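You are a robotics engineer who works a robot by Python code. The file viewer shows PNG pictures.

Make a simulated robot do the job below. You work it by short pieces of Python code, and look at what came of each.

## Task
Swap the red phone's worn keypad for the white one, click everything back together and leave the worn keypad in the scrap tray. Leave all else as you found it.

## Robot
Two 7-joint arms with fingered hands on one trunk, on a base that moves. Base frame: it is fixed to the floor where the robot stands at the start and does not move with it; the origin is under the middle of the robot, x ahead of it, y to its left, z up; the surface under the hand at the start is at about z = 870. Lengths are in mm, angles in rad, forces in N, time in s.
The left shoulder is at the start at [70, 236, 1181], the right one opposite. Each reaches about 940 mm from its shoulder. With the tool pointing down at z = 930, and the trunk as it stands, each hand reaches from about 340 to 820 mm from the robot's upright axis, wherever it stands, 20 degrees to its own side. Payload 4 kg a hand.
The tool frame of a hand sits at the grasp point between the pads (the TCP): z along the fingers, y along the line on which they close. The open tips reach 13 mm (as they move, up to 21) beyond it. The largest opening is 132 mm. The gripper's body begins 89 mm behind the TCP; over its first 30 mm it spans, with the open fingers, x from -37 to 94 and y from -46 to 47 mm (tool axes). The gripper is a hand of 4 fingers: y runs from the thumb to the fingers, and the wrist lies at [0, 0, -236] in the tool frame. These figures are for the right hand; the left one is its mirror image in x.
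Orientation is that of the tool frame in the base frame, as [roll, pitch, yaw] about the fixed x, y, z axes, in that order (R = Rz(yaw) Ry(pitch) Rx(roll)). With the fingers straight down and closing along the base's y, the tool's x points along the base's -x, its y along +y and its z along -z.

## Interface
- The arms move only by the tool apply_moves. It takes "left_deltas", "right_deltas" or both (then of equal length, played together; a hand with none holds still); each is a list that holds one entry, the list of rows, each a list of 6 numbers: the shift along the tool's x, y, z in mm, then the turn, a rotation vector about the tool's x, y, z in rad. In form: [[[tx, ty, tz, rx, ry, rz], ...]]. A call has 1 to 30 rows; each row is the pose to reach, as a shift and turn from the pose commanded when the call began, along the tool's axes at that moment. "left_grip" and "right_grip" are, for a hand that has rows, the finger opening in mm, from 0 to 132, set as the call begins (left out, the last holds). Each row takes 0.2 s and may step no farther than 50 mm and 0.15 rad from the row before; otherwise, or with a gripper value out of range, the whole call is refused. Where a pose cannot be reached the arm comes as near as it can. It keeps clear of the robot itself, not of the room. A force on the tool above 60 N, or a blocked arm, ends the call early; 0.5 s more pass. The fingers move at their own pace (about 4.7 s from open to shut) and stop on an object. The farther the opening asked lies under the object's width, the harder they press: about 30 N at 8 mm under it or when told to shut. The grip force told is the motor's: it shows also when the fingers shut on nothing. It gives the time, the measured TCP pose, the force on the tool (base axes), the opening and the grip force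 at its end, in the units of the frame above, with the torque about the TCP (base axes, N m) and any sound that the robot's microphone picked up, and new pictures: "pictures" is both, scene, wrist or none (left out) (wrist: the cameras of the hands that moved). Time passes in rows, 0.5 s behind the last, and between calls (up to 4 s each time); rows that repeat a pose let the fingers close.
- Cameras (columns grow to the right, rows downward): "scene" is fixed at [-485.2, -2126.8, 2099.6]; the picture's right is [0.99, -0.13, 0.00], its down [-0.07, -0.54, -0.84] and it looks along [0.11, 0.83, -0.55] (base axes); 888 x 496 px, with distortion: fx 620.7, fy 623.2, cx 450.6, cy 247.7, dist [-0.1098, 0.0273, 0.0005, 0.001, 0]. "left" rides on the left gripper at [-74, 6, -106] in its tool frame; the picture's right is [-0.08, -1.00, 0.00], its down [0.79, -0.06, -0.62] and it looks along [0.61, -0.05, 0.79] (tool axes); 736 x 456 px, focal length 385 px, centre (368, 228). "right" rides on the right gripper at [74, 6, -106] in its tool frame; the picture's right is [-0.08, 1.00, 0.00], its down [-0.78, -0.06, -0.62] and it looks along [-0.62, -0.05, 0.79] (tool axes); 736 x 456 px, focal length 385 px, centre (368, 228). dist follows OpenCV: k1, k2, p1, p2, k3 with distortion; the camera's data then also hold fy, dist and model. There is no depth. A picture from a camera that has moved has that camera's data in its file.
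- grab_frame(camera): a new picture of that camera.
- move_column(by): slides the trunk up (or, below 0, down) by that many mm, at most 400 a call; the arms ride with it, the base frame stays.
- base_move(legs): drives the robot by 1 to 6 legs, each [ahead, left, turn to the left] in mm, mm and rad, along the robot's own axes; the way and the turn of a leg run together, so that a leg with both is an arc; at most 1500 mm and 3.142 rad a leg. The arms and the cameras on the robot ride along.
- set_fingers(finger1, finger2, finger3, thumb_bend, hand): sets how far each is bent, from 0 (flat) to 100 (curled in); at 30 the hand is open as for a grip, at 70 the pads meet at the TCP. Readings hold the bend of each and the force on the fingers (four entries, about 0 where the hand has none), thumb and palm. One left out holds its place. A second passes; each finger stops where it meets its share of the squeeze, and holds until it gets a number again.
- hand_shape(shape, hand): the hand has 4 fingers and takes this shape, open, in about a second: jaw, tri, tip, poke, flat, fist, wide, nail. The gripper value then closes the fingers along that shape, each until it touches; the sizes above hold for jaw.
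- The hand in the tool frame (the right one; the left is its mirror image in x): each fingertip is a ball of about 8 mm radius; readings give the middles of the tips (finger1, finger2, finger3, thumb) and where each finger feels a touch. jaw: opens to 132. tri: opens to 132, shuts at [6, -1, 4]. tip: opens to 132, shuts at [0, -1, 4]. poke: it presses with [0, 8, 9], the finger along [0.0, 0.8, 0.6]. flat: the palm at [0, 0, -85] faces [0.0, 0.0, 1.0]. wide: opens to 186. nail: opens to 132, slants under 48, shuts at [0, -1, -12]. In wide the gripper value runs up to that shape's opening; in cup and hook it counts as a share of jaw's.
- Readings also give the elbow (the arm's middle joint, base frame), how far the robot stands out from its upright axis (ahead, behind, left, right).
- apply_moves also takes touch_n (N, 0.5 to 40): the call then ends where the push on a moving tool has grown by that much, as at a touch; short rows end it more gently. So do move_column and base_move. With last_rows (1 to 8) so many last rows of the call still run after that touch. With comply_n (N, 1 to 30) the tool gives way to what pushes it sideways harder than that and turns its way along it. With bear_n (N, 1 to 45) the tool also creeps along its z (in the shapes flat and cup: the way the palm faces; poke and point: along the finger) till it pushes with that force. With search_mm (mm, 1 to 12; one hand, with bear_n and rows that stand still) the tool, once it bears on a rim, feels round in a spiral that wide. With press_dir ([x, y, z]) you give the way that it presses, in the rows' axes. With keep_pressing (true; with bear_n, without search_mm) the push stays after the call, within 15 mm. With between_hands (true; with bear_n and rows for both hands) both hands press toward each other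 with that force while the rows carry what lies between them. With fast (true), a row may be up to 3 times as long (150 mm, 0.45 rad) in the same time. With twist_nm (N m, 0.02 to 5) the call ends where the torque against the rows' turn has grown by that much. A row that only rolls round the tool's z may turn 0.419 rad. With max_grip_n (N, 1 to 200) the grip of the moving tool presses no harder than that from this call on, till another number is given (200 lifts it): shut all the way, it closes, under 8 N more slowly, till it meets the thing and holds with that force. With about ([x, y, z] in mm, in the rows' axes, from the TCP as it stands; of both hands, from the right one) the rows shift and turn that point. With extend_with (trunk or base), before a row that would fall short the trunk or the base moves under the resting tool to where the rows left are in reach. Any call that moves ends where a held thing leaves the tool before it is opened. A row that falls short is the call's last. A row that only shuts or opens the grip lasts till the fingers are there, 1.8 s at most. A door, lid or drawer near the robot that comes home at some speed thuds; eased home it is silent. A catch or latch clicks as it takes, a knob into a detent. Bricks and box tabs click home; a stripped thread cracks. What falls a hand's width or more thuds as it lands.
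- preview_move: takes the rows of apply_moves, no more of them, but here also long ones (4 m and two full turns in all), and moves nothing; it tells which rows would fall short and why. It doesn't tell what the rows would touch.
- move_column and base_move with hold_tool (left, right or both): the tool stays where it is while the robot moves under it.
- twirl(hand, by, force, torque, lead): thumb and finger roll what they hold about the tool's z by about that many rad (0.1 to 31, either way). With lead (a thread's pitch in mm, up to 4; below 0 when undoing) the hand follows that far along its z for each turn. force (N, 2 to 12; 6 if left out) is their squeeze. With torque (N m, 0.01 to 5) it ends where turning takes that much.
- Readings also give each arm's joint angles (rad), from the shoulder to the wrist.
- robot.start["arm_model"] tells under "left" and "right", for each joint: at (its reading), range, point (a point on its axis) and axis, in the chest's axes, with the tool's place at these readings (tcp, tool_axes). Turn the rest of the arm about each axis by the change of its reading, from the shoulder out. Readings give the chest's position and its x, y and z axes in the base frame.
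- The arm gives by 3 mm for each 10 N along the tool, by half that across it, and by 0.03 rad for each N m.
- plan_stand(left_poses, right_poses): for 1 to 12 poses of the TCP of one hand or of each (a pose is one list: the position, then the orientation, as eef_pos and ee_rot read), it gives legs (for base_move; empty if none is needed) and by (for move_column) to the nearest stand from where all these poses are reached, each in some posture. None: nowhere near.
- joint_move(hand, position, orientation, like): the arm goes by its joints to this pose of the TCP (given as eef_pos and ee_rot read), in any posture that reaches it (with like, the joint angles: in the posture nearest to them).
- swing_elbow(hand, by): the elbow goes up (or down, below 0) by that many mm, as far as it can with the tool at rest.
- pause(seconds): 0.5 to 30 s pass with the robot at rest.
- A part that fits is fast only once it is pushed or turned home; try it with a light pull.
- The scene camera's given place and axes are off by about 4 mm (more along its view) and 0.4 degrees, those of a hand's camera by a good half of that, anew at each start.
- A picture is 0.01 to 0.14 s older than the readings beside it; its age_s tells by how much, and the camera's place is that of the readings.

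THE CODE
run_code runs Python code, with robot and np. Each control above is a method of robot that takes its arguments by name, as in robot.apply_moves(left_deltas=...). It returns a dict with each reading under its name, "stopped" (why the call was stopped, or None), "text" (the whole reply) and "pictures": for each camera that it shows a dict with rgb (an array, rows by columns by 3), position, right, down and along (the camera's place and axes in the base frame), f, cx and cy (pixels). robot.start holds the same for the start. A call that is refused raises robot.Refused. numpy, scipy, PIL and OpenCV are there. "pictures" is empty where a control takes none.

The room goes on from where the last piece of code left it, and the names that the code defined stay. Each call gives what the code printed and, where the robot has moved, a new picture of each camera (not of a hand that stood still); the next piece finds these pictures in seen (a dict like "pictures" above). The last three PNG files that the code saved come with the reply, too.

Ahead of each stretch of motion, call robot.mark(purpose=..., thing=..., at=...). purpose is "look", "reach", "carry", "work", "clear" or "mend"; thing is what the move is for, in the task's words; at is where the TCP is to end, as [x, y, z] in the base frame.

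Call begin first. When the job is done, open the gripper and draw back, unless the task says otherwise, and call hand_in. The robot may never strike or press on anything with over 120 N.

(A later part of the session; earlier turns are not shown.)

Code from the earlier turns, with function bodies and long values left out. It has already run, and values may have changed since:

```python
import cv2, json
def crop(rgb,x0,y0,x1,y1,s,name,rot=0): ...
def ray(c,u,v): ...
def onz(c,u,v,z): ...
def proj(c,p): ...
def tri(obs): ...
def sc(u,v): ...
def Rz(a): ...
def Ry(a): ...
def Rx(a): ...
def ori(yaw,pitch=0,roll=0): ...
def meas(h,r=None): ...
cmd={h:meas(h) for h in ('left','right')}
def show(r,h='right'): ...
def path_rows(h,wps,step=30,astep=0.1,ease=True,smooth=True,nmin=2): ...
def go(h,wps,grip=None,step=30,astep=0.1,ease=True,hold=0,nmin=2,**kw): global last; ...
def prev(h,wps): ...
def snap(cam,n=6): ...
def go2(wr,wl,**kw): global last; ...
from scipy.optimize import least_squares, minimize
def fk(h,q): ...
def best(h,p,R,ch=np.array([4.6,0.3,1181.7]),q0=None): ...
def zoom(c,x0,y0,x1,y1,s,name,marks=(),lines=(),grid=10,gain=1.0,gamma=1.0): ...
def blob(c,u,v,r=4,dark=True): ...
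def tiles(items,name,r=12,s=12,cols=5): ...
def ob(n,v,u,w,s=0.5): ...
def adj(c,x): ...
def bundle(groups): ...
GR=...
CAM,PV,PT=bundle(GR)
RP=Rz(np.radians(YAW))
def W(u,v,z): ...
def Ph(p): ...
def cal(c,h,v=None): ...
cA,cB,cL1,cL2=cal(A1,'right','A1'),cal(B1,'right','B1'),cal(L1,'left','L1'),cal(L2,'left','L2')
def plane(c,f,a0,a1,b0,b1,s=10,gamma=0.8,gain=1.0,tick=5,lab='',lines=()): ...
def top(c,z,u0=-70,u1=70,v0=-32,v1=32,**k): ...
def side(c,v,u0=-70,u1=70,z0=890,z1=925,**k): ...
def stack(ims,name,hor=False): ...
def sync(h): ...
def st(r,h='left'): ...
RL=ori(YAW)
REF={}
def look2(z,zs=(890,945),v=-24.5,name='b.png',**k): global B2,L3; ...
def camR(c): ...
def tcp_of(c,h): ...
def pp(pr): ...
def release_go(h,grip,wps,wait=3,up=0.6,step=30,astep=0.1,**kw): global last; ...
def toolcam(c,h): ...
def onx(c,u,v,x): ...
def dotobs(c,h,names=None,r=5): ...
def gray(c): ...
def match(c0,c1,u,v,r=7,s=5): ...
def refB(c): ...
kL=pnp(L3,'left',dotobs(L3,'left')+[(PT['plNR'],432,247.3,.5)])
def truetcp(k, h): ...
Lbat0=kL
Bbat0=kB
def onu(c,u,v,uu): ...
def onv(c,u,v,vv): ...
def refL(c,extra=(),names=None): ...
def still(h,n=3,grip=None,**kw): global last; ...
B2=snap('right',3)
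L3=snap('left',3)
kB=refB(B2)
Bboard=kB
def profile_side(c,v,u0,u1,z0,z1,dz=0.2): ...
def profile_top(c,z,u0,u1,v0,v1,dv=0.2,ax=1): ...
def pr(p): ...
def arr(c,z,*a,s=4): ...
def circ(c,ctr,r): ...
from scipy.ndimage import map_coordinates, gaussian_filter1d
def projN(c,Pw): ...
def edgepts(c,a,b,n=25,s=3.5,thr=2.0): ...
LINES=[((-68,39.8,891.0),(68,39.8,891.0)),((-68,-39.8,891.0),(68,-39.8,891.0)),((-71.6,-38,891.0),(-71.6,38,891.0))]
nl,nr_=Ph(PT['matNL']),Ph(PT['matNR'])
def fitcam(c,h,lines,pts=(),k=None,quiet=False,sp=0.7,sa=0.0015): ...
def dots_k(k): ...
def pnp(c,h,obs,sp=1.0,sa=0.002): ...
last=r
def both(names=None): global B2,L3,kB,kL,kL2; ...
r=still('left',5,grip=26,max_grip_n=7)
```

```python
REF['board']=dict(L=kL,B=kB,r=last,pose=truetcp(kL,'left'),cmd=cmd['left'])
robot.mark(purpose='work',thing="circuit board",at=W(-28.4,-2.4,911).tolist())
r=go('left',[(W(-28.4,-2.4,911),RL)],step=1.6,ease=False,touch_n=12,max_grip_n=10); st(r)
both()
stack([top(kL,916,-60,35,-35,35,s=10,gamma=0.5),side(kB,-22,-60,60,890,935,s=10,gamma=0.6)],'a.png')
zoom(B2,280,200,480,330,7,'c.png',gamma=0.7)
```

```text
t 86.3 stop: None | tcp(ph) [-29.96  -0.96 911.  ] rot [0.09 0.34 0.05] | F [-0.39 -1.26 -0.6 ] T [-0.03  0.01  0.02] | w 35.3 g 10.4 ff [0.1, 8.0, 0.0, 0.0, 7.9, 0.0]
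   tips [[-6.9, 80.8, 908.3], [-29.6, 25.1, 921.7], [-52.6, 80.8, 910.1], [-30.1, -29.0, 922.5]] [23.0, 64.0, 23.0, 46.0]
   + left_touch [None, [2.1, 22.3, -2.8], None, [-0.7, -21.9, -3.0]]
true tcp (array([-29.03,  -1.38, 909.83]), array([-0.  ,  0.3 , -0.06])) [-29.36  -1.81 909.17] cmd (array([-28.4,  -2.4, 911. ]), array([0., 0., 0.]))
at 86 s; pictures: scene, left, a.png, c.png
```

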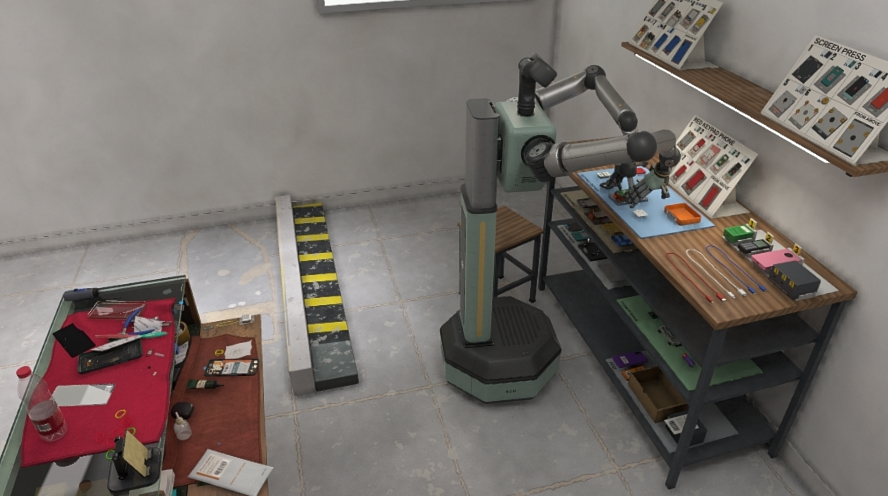

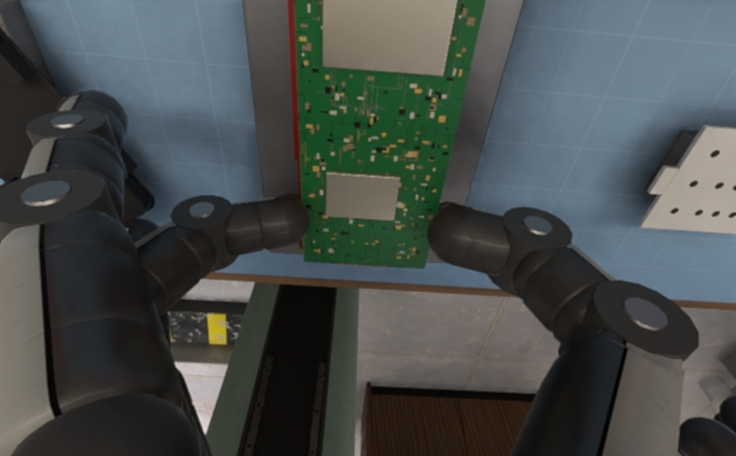

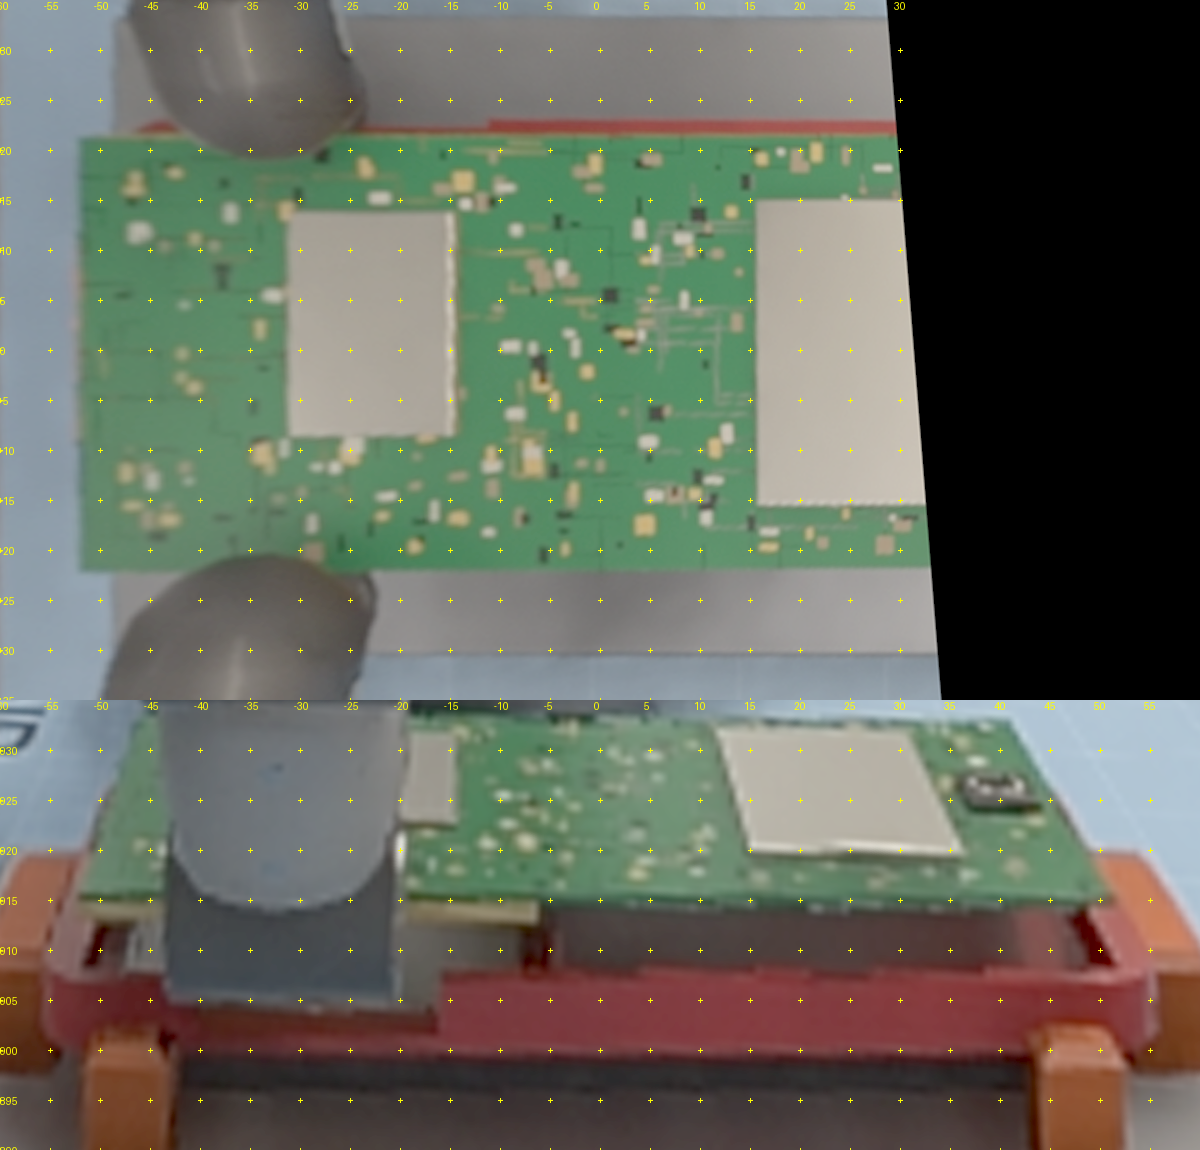

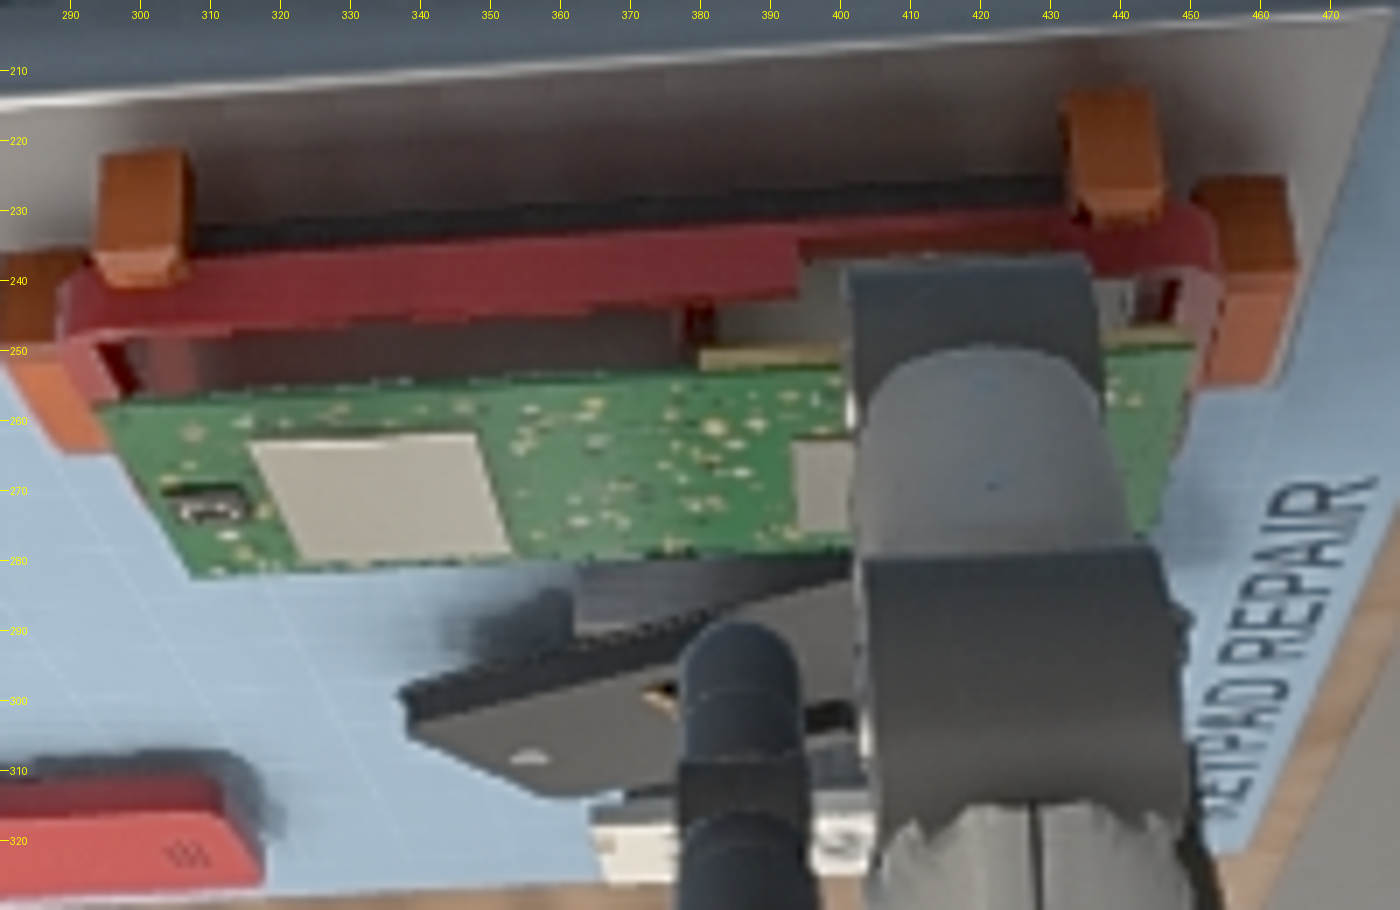

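```python
robot.mark(purpose='mend',thing="circuit board",at=W(-28.1,-2.1,900.3).tolist())
r=go('left',[(W(-28.1,-2.1,909),RL),(W(-28.1,-2.1,900.6),RL)],step=1.5,ease=False,touch_n=2); st(r)
both()
stack([top(kL,905.5,-60,35,-35,35,s=10,gamma=0.5),side(kB,-22,-60,60,890,935,s=10,gamma=0.6)],'a.png')
```

```text
t 88.4 stop: stopped in row 7 (left hand): the force on the tool changed by as much as was asked; the commanded pose now lies on the row's line, as far along as the tool got | tcp(ph) [-27.08  -0.67 903.7 ] rot [0.09 0.34 0.05] | F [ 0.1  -0.01  0.1 ] T [ 0.    0.   -0.03] | w 35.4 g 10.3 ff [0.1, 8.7, 0.1, 0.0, 8.3, 0.0]
   tips [[-4.1, 81.1, 901.0], [-26.5, 25.7, 913.7], [-49.8, 81.1, 902.8], [-27.2, -28.7, 915.2]] [23.0, 63.0, 23.0, 46.0]
   + left_touch [None, [0.3, 22.3, -2.7], None, [-0.1, -21.3, -3.8]]
   + stopped in row 7 (left hand) the force on the tool changed by as much as was asked; the commanded pose now lies on the row's line, as far along as the tool got
true tcp (array([-27.02,  -1.21, 901.55]), array([0.05, 0.26, 0.05])) [-26.96  -1.46 901.04] cmd (array([-27.08,  -0.67, 903.7 ]), array([0.09, 0.34, 0.05]))
at 88 s; pictures: scene, left, a.png
```

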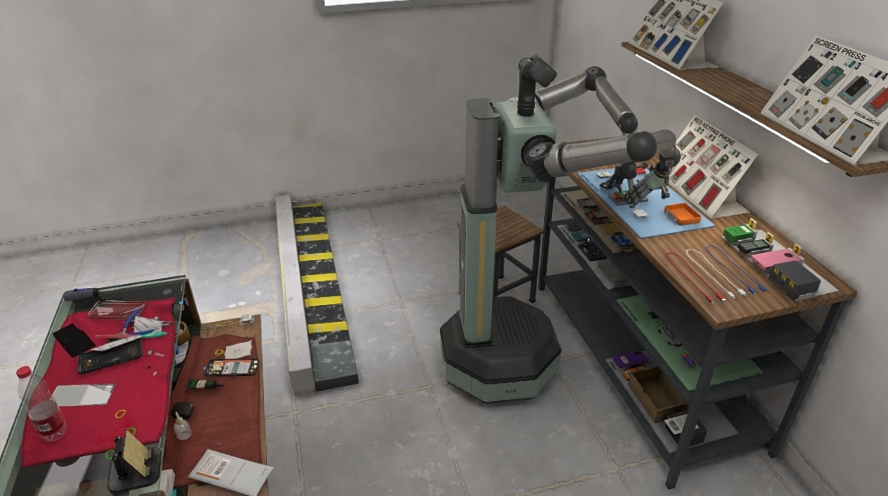

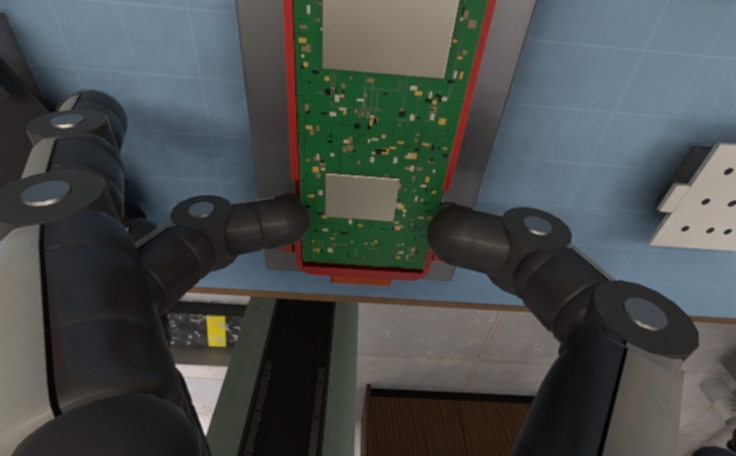

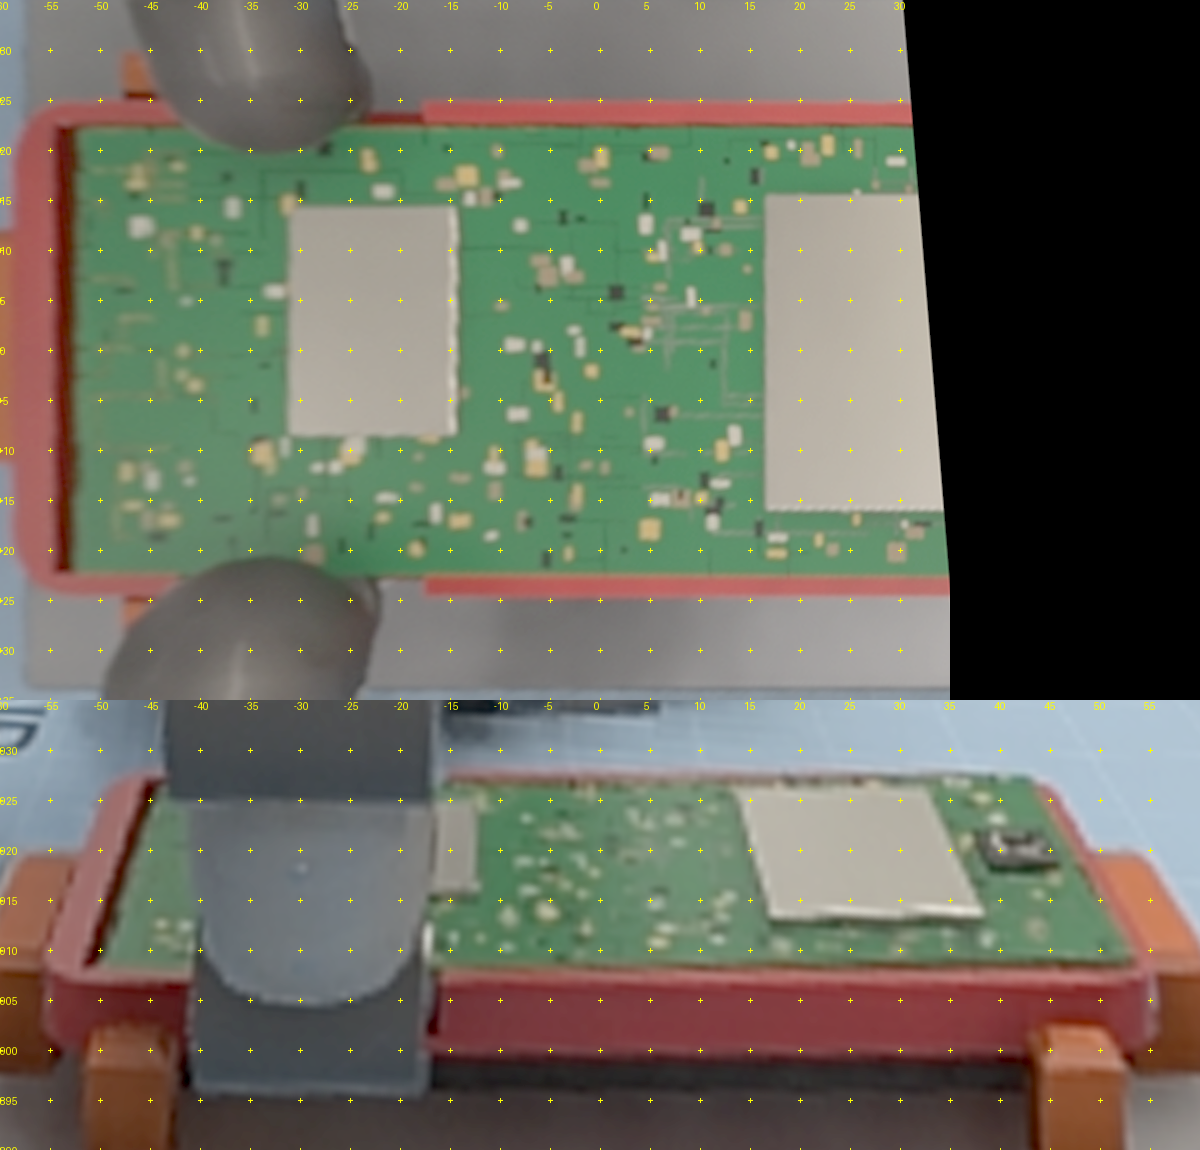

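```python
def nudge(h,*ds,step=1.0,ease=False,nmin=1,R=None,**kw):
    p,R0_=cmd[h];w=[]
    for d in ds:
        p=p+RP@np.array(d,float);w.append((p,R0_ if R is None else R))
    return go(h,w,step=step,ease=ease,nmin=nmin,**kw)
cmd['left']=(W(-28.1,-2.1,902.7),RL)
r=nudge('left',(-1.5,0.3,0),(0,0,-0.6),step=0.75); st(r)
both()
stack([top(kL,905.5,-60,35,-35,35,s=10,gamma=0.5),side(kB,-22,-60,60,890,935,s=10,gamma=0.6)],'a.png')
```

```text
t 89.1 stop: None | tcp(ph) [-29.73  -0.79 902.2 ] rot [0.03 0.34 0.05] | F [ 1.78 -0.26  0.5 ] T [ 0.    0.01 -0.02] | w 35.3 g 9.7 ff [0.0, 8.2, 0.1, 0.0, 8.4, 0.0]
   tips [[-6.7, 80.9, 899.4], [-29.2, 25.6, 912.2], [-52.4, 81.0, 901.2], [-29.8, -28.8, 913.7]] [23.0, 63.0, 23.0, 46.0]
   + left_touch [None, [1.0, 22.5, -2.3], None, [-0.9, -21.4, -3.0]]
true tcp (array([-28.84,  -0.6 , 901.47]), array([-0.02,  0.26, -0.03])) [-29.06  -1.25 900.67] cmd (array([-29.6,  -1.8, 902.1]), array([0., 0., 0.]))
at 89 s; pictures: scene, a.png
```

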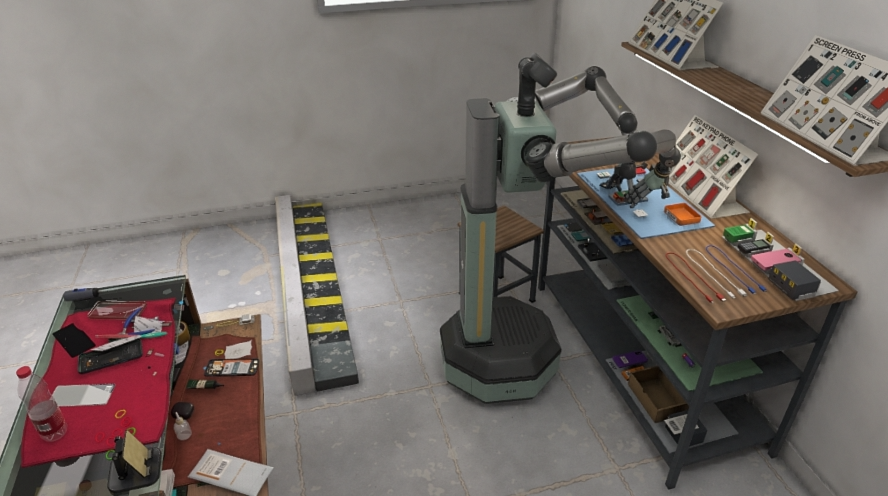

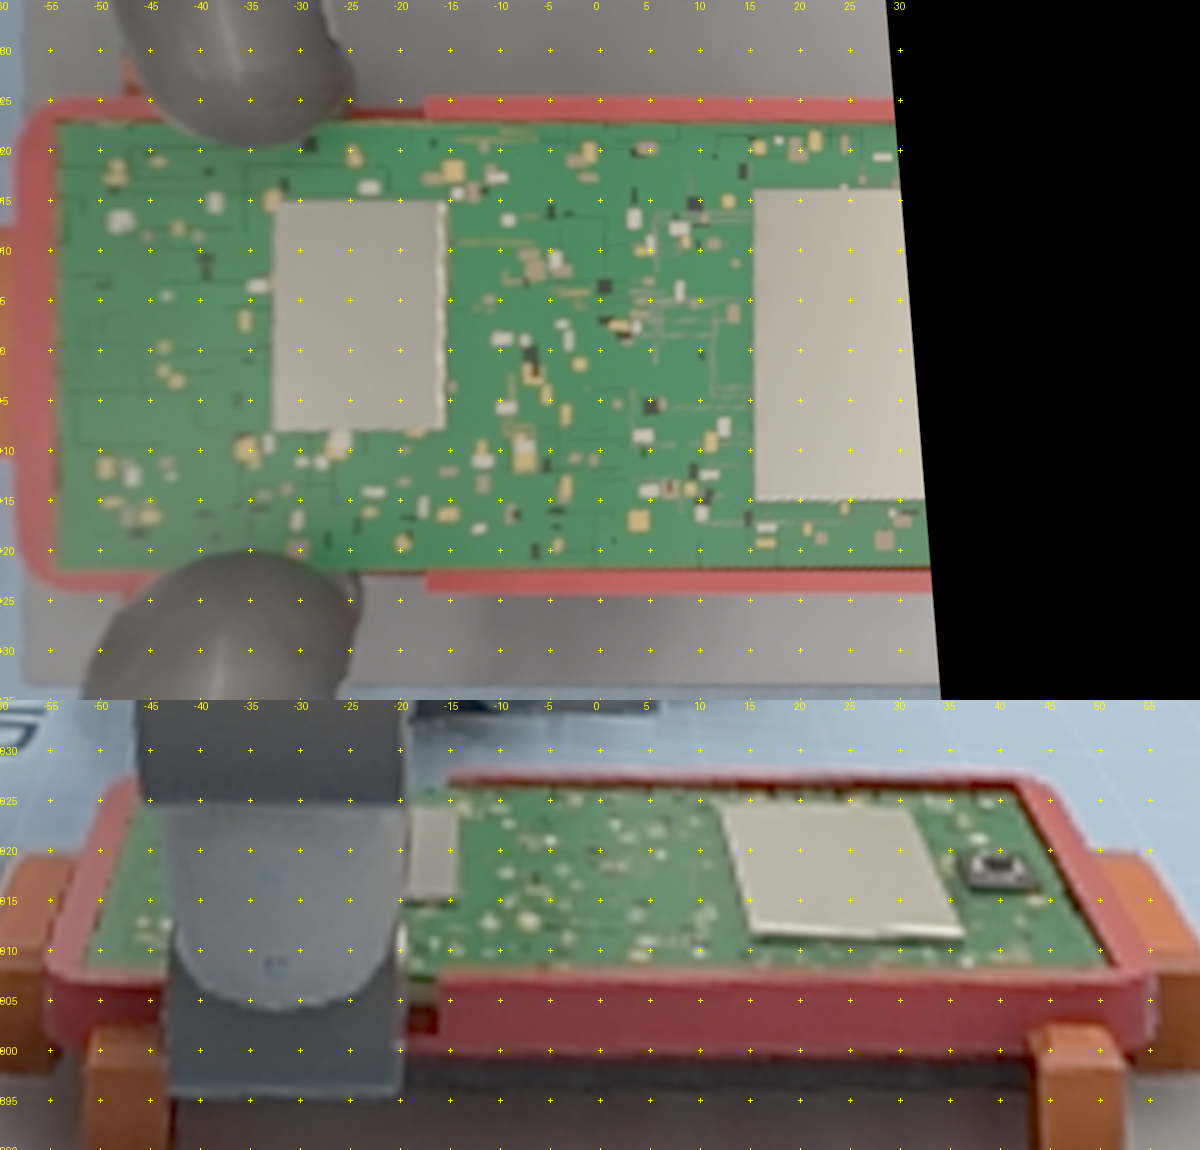

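```python
r=nudge('left',(0.6,0,-1.1),step=0.7); st(r)
r=still('left',3,grip=42); st(r)
both()
stack([top(kL,905.5,-60,35,-35,35,s=10,gamma=0.5),side(kB,-22,-60,60,890,935,s=10,gamma=0.6)],'a.png')
# fine height change since the first pinch, from the seated board's pattern
def relpose(k0,c1,k1,z,u0,u1,v0,v1,s=5):
    a=arr(k0,z,u0,u1,v0,v1,s=s)[20:,20:];b=arr(k1,z,u0,u1,v0,v1,s=s)[20:,20:]
    a=a-cv2.GaussianBlur(a,(0,0),12);b=b-cv2.GaussianBlur(b,(0,0),12)
    cc,M=cv2.findTransformECC(a,b,np.eye(2,3,dtype=np.float32),cv2.MOTION_AFFINE,(3,200,1e-7),None,5)
    return cc,M
cc,M=relpose(REF['board']['L'],None,kL,905.5,-20,28,-20,24);print(cc,M.round(4).tolist())
h0=Ph(REF['board']['L']['position'])[2]-905.5;h1=Ph(kL['position'])[2]-905.5
print('dz',h1/M[1,1]-h0,h1/M[0,0]-h0)
```

```text
t 90.0 stop: None | tcp(ph) [-29.58  -1.12 901.9 ] rot [0.09 0.4  0.22] | F [0.46 1.04 0.6 ] T [-0.03  0.03  0.04] | w 35.3 g 9.5 ff [0.0, 8.5, 0.1, 0.1, 8.0, 0.0]
   tips [[-6.8, 80.7, 899.2], [-29.1, 25.3, 911.9], [-52.5, 80.6, 901.0], [-29.6, -29.1, 913.4]] [23.0, 63.0, 23.0, 46.0]
   + left_touch [None, [-0.3, 22.1, -2.8], None, [-1.4, -22.0, -2.9]]
t 91.5 stop: None | tcp(ph) [-29.43  -0.83 901.7 ] rot [0.15 0.29 0.16] | F [ 0.08 -0.82  0.6 ] T [0.01 0.01 0.02] | w 39.9 g 0.0 ff [0.0, 0.0, 0.0, 0.0, 0.0, 0.0]
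   tips [[-6.6, 80.9, 899.1], [-29.0, 27.6, 911.6], [-52.3, 80.9, 900.8], [-29.8, -31.4, 914.3]] [23.0, 61.0, 22.0, 42.0]
   + left_mean force [-0.12, 0.13, 0.35]
   + right_mean force [0.01, 0.0, 0.03]
true tcp (array([-28.93,  -1.29, 899.2 ]), array([ 0.01,  0.41, -0.  ])) [-28.81  -1.35 898.88] cmd (array([-29. ,  -1.8, 901. ]), array([0., 0., 0.]))
0.9897911040240326 [[0.9972000122070312, -0.0026000000070780516, -1.8716000318527222], [0.0026000000070780516, 0.9955000281333923, 2.90910005569458]]
dz 0.14984152637961756 -0.013253932432135684
at 92 s; pictures: scene, left, a.png
```

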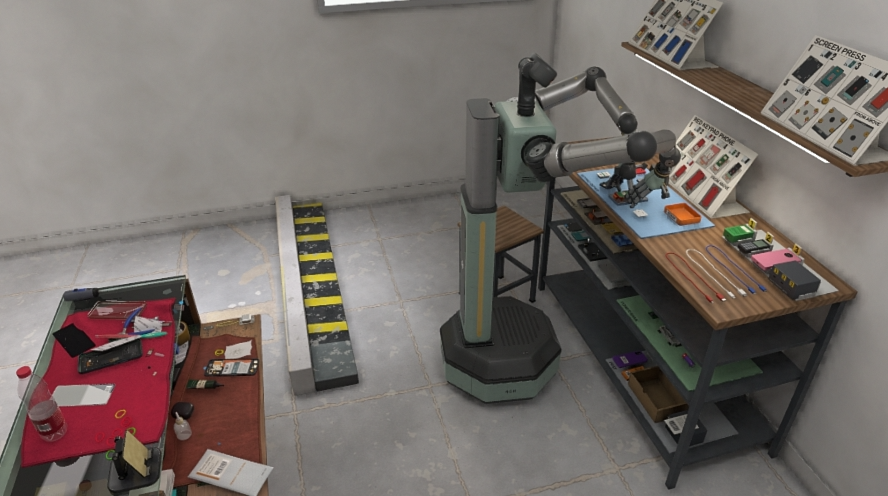

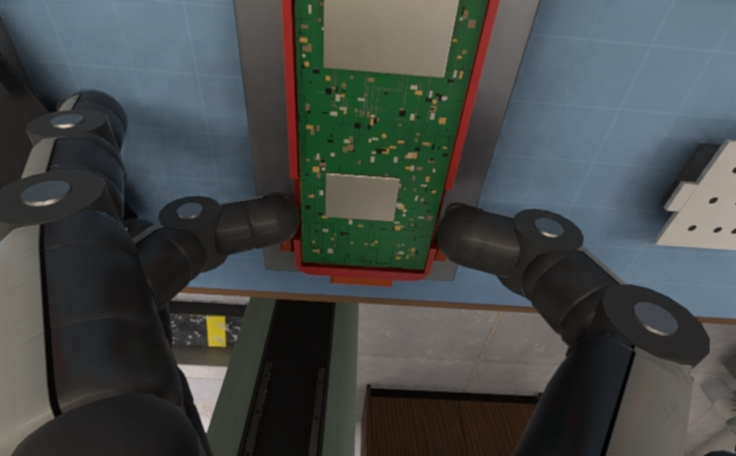

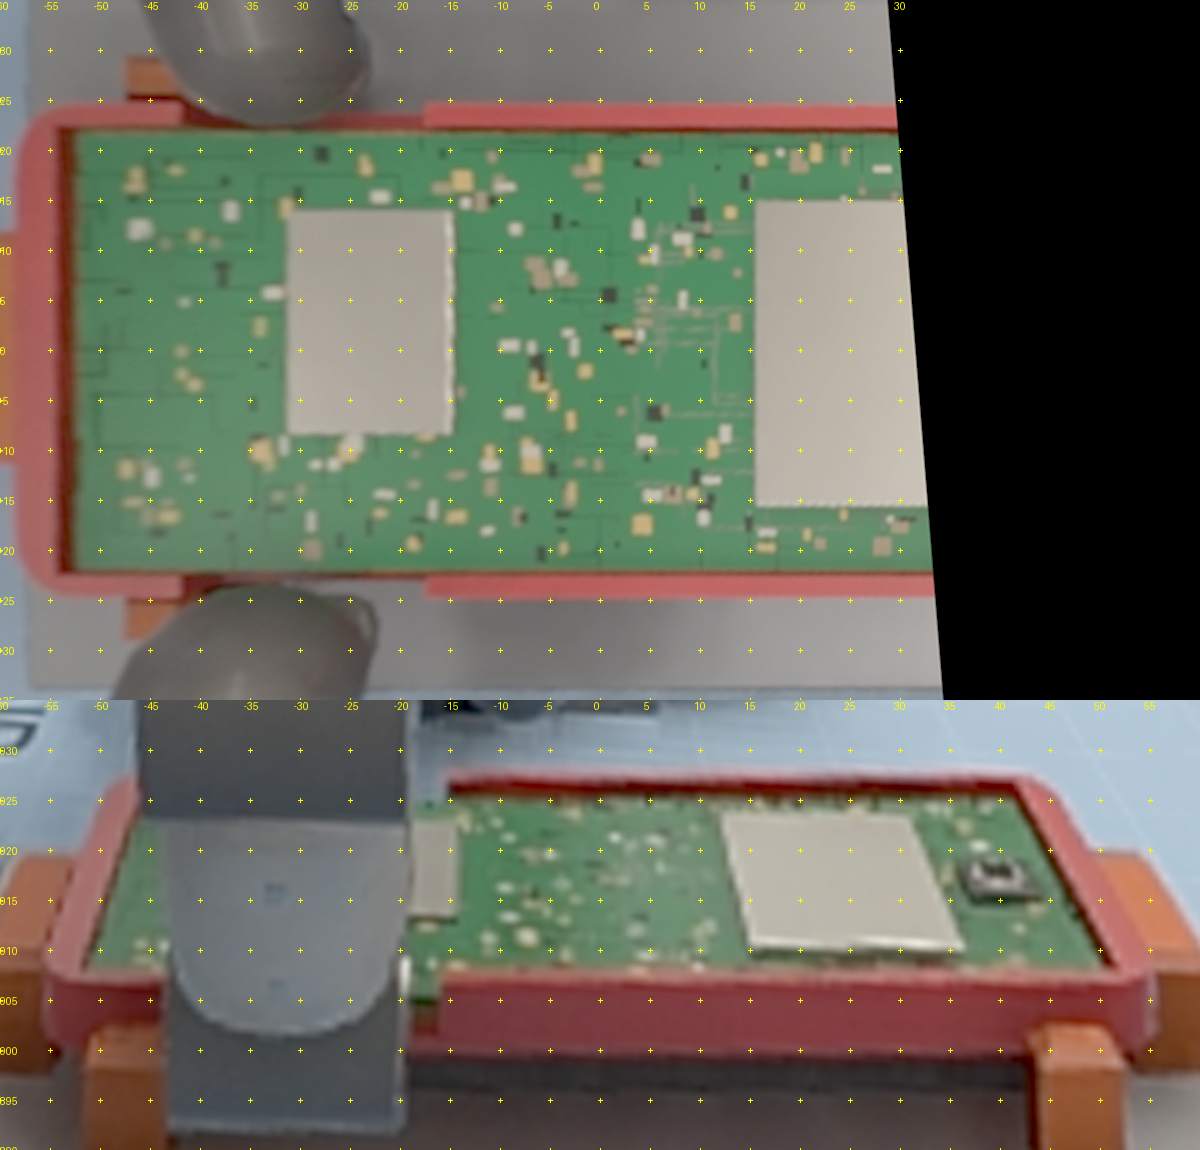

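```python
r=nudge('left',(0.3,0,0.8),step=0.9)
r=still('left',5,grip=26,max_grip_n=6); st(r)
both()
cc,M=relpose(REF['board']['L'],None,kL,905.5,-20,28,-20,24)
h1=Ph(kL['position'])[2]-905.5
print(cc,'dz',h1/M[1,1]-h0,h1/M[0,0]-h0)
for n,(a,b) in dict(fcap=(201,210),ftop=(290,197),fin=(306,228),fbot=(285,246),tcap=(537,225),tnail=(444,204),tbot=(450,260),can=(330,174),can2=(445,76)).items():
    m=match(REF['board']['L'],kL,a,b,r=10 if 'cap' not in n else 17);print(n,np.array(m)-[a,b,0])
for n,(a,b) in dict(house=(412,220),housec=(399,221),shell=(290,240),can=(316,250),can2=(393,250)).items():
    m=match(REF['board']['B'],kB,a,b,r=5);print(n,np.array(m)-[a,b,0])
stack([top(kL,905.5,-60,35,-35,35,s=10,gamma=0.5),side(kB,-22,-60,60,890,935,s=10,gamma=0.6)],'a.png')
```

```text
t 93.7 stop: None | tcp(ph) [-28.71  -0.03 901.9 ] rot [0.15 0.29 0.16] | F [0.36 1.77 1.  ] T [0.   0.02 0.  ] | w 35.8 g 5.9 ff [0.0, 5.9, 0.0, 0.1, 5.3, 0.1]
   tips [[-6.1, 81.0, 900.6], [-28.7, 26.3, 912.4], [-51.2, 83.3, 901.7], [-28.6, -28.1, 914.2]] [24.0, 64.0, 20.0, 46.0]
   + left_mean force [0.1, 0.26, -0.06]
   + left_touch [None, [0.4, 21.4, -3.3], None, [-1.2, -21.7, -3.6]]
   + right_mean force [-0.16, 0.08, -0.18]
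true tcp (array([-27.89,  -0.59, 900.66]), array([ 0.04,  0.41, -0.  ])) [-28.09  -1.34 899.69] cmd (array([-28.7,  -1.8, 901.8]), array([0., 0., 0.]))
0.9943674545021328 dz 0.8089076657452381 0.4434251974096668
fcap [ 0.84 -0.09  1.  ]
ftop [ 0.29 -0.04  0.98]
fin [ 0.66 -0.11  0.92]
fbot [ 0.66 -0.35  0.97]
tcap [0.65 0.25 0.99]
tnail [-0.85  0.29  0.99]
tbot [-0.08 -0.08  1.  ]
can [0.16 0.08 1.  ]
can2 [-0.71  0.59  0.99]
house [3.92 1.01 0.99]
housec [-0.37  1.2   0.94]
shell [0.18 0.05 0.99]
can [ 0.16 -0.38  0.95]
can2 [0.   0.75 0.92]
at 94 s; pictures: scene, left, a.png
```

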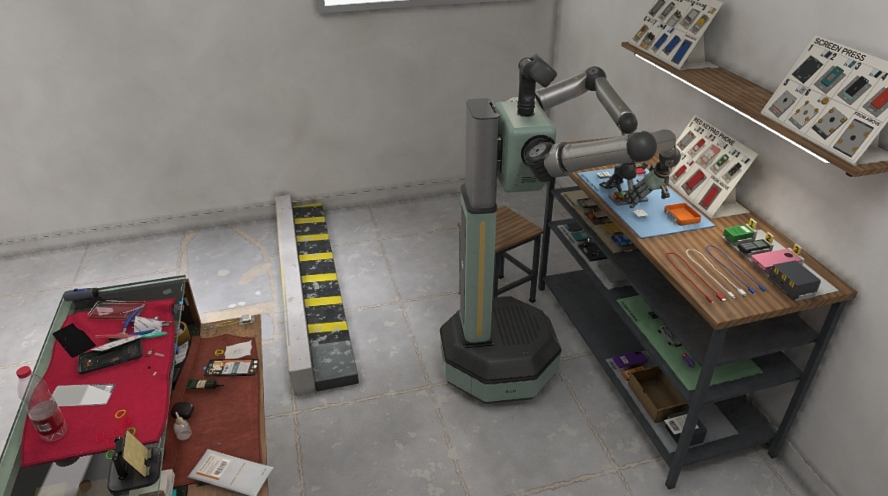

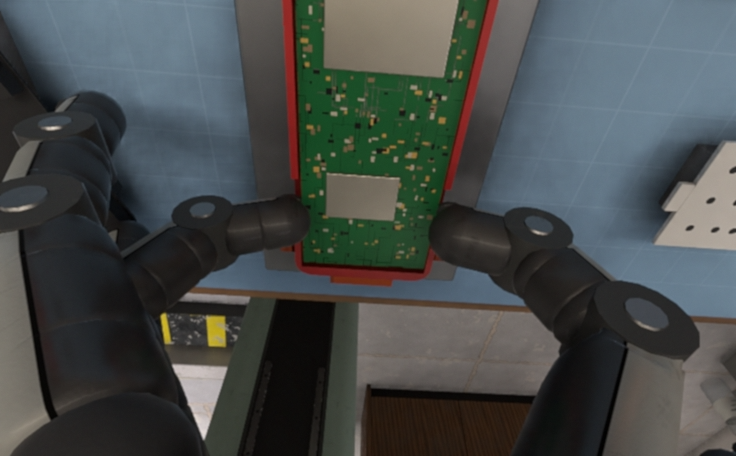

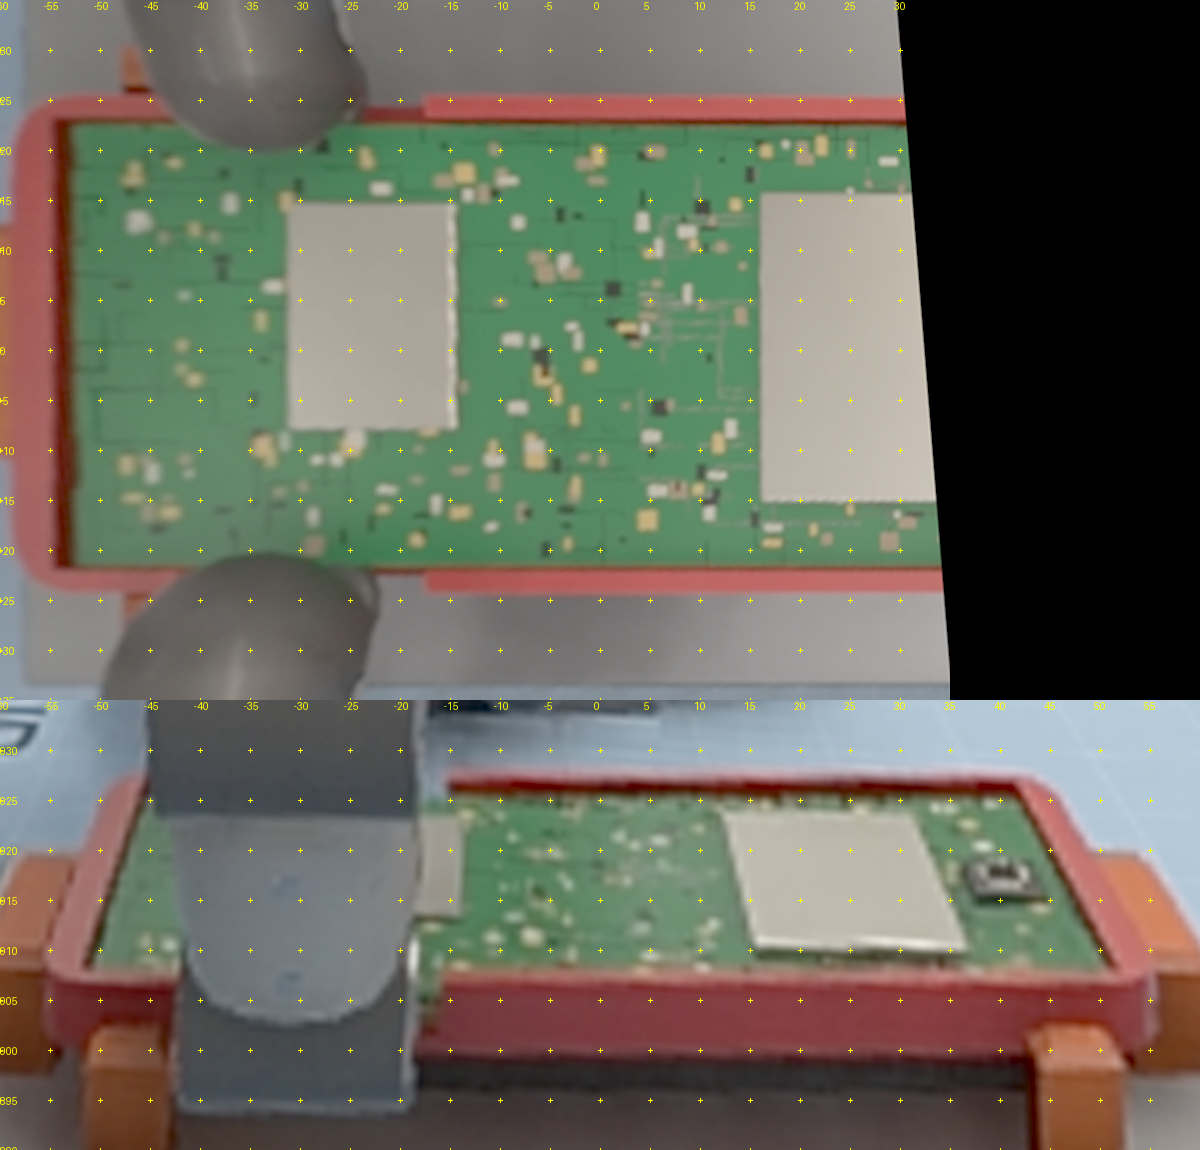

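```python
REF['board1']=REF['board']
REF['board']=dict(L=kL,L2=kL2,B=kB,r=last,pose=truetcp(kL,'left'),cmd=cmd['left'])
robot.mark(purpose='work',thing="circuit board",at=W(-28.7,-1.8,912).tolist())
r=nudge('left',(0,0,10),step=1.6); st(r)
both()
stack([top(kL,915.5,-60,35,-35,35,s=10,gamma=0.5),side(kB,-22,-60,60,890,935,s=10,gamma=0.6)],'a.png')
```

```text
t 95.4 stop: None | tcp(ph) [-28.89  -0.61 913.4 ] rot [0.15 0.29 0.16] | F [-0.2   0.74 -0.1 ] T [-0.01  0.   -0.01] | w 35.8 g 6.8 ff [0.0, 5.6, 0.0, 0.1, 5.6, 0.0]
   tips [[-6.5, 77.4, 910.4], [-28.9, 25.8, 923.9], [-51.9, 78.4, 910.0], [-28.8, -28.6, 925.7]] [26.0, 64.0, 25.0, 46.0]
   + left_touch [None, [1.0, 21.1, -3.1], None, [-1.8, -21.8, -3.2]]
true tcp (array([-28.32,  -0.99, 910.68]), array([-0.01,  0.29, -0.08])) [-28.65  -1.39 910.06] cmd (array([-28.7,  -1.8, 911.8]), array([0., 0., 0.]))
at 95 s; pictures: scene, left, a.png
```

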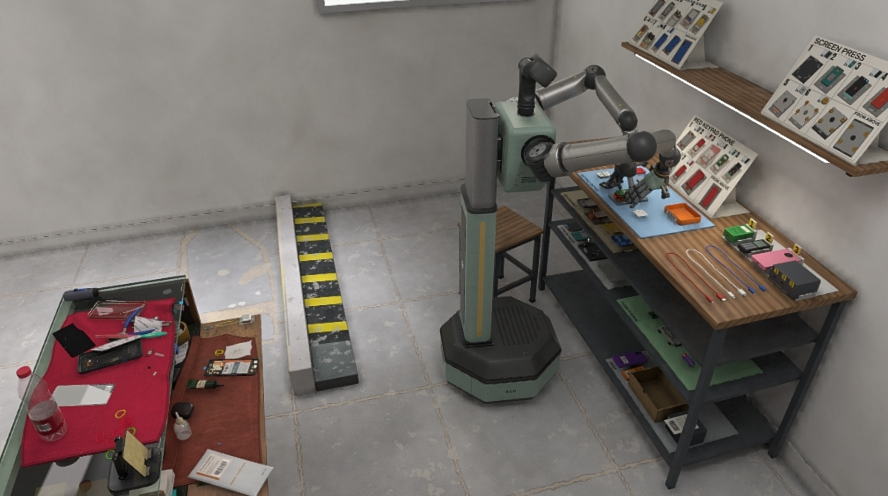

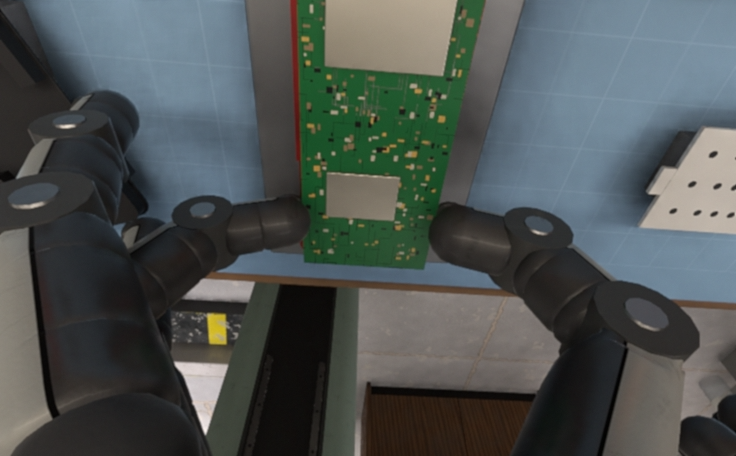

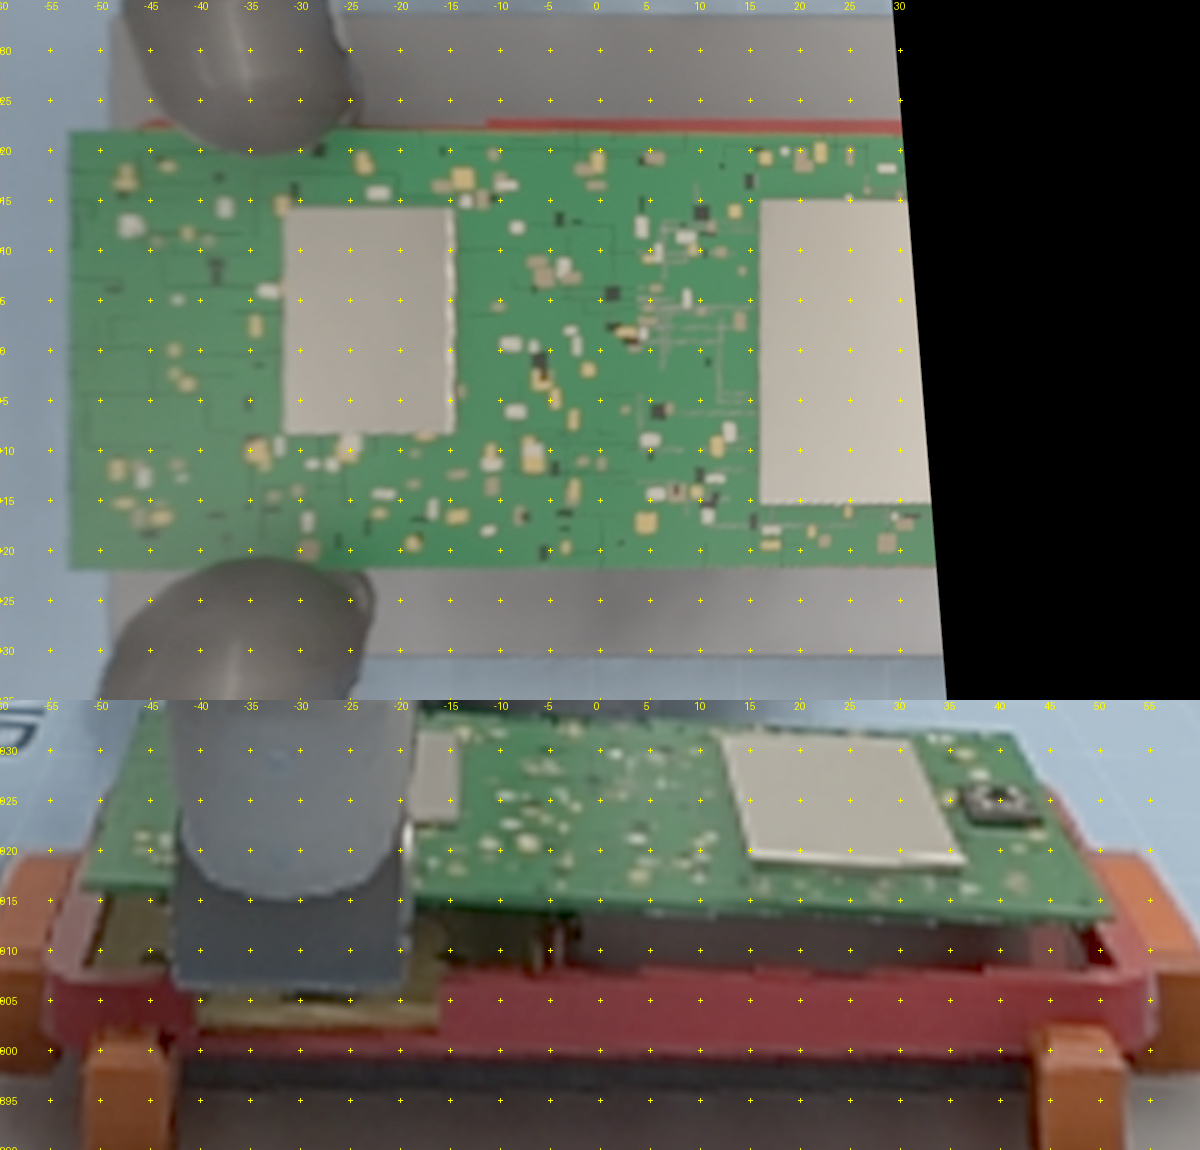

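```python
Lheld0=L3
robot.mark(purpose='reach',thing="worn keypad",at=W(-27.5,0,925).tolist())
r=robot.hand_shape(shape='nail',hand='right'); last=r
wl=[(W(-22,4,922),RL,8),(W(95,110,922),RL,16),(W(112,125,912),RL,10)]
wr=[(W(-26,-15,945),RL),(W(-27.5,0,925),RL,10)]
print(go2(wr,wl,preview=True))
r=go2(wr,wl,right_grip=43); st(r,'right'); st(r,'left')
Rk=snap('right',3);L3=snap('left',3)
for n,(a,b) in dict(can=(330,174),can2=(445,74),can3=(326,66),end=(424,267)).items():
    m=match(Lheld0,L3,a,b,r=6,s=12);print(n,np.array(m)-[a,b,0])
def fitR(c,dots=True,lines=None):
    k=pnp(c,'right',dotobs(c,'right',r=5.5)) if dots else cal(c,'right')
    k2=fitcam(None,'right',lines or LINESR,dots_k(k) if dots else (),k=k,quiet=True)
    print('R tcp',pp(truetcp(k,'right')),pp(truetcp(k2,'right')),'cmd',pp(cmd['right']))
    return k2
LINESR=LINES[:2]+[((71.6,-38,891.0),(71.6,38,891.0)),((-14,24.1,907.9),(48,24.1,907.9)),((-14,-24.1,907.9),(48,-24.1,907.9))]
kR=fitR(Rk)
top(kR,904.5,-65,65,-35,35,gamma=0.6).save('a.png')
```

```text
every row is in reach
left fingertips at the last pose, as now bent (base frame): [[616.0, 221.0, 908.0], [601.0, 166.0, 922.0], [570.0, 215.0, 907.0], [609.0, 112.0, 923.0]]
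right fingertips at the last pose, as now bent (base frame): [[447.0, 90.0, 938.0], [474.0, 67.0, 922.0], [492.0, 96.0, 938.0], [495.0, -82.0, 922.0]]
t 102.3 stop: None | tcp(ph) [-28.63  -2.27 927.1 ] rot [ 0.15 -0.06 -0.18] | F [-0.33 -0.15 -0.3 ] T [ 0.    0.03 -0.04] | w 41.8 g 0.0 ff [0.1, 0.0, 0.1, 0.0, 0.0, 0.1]
   tips [[-51.5, 98.4, 937.7], [-28.5, 27.9, 938.0], [-5.6, 97.5, 937.5], [-28.6, -33.6, 939.2]] [3.0, 61.0, 3.0, 42.0]
   + left_touch [None, [1.5, 21.5, -2.3], None, [-1.1, -21.9, -2.9]]
t 102.3 stop: None | tcp(ph) [112.49 126.   910.9 ] rot [0.03 0.29 0.16] | F [-0.57 -0.42 -0.5 ] T [0.03 0.02 0.03] | w 35.8 g 5.9 ff [0.0, 5.5, 0.0, 0.1, 5.6, 0.0]
   tips [[134.9, 204.0, 907.7], [112.5, 152.4, 921.3], [89.4, 205.0, 907.4], [112.6, 98.0, 923.3]] [26.0, 64.0, 25.0, 46.0]
   + left_touch [None, [1.5, 21.5, -2.3], None, [-1.1, -21.9, -2.9]]
can [-0.   -0.08  0.99]
can2 [-0.27 -0.58  0.99]
can3 [ 0.28 -0.4   0.99]
end [-0.19 -0.12  0.98]
R tcp (array([-29.42,  -0.24, 928.01]), array([ 0.18, -0.09, -0.07])) (array([-29.76,  -0.62, 928.01]), array([0.26, 0.07, 0.16])) cmd (array([-27.5,   0. , 925. ]), array([0., 0., 0.]))
at 102 s; pictures: scene, right, left, a.png
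```

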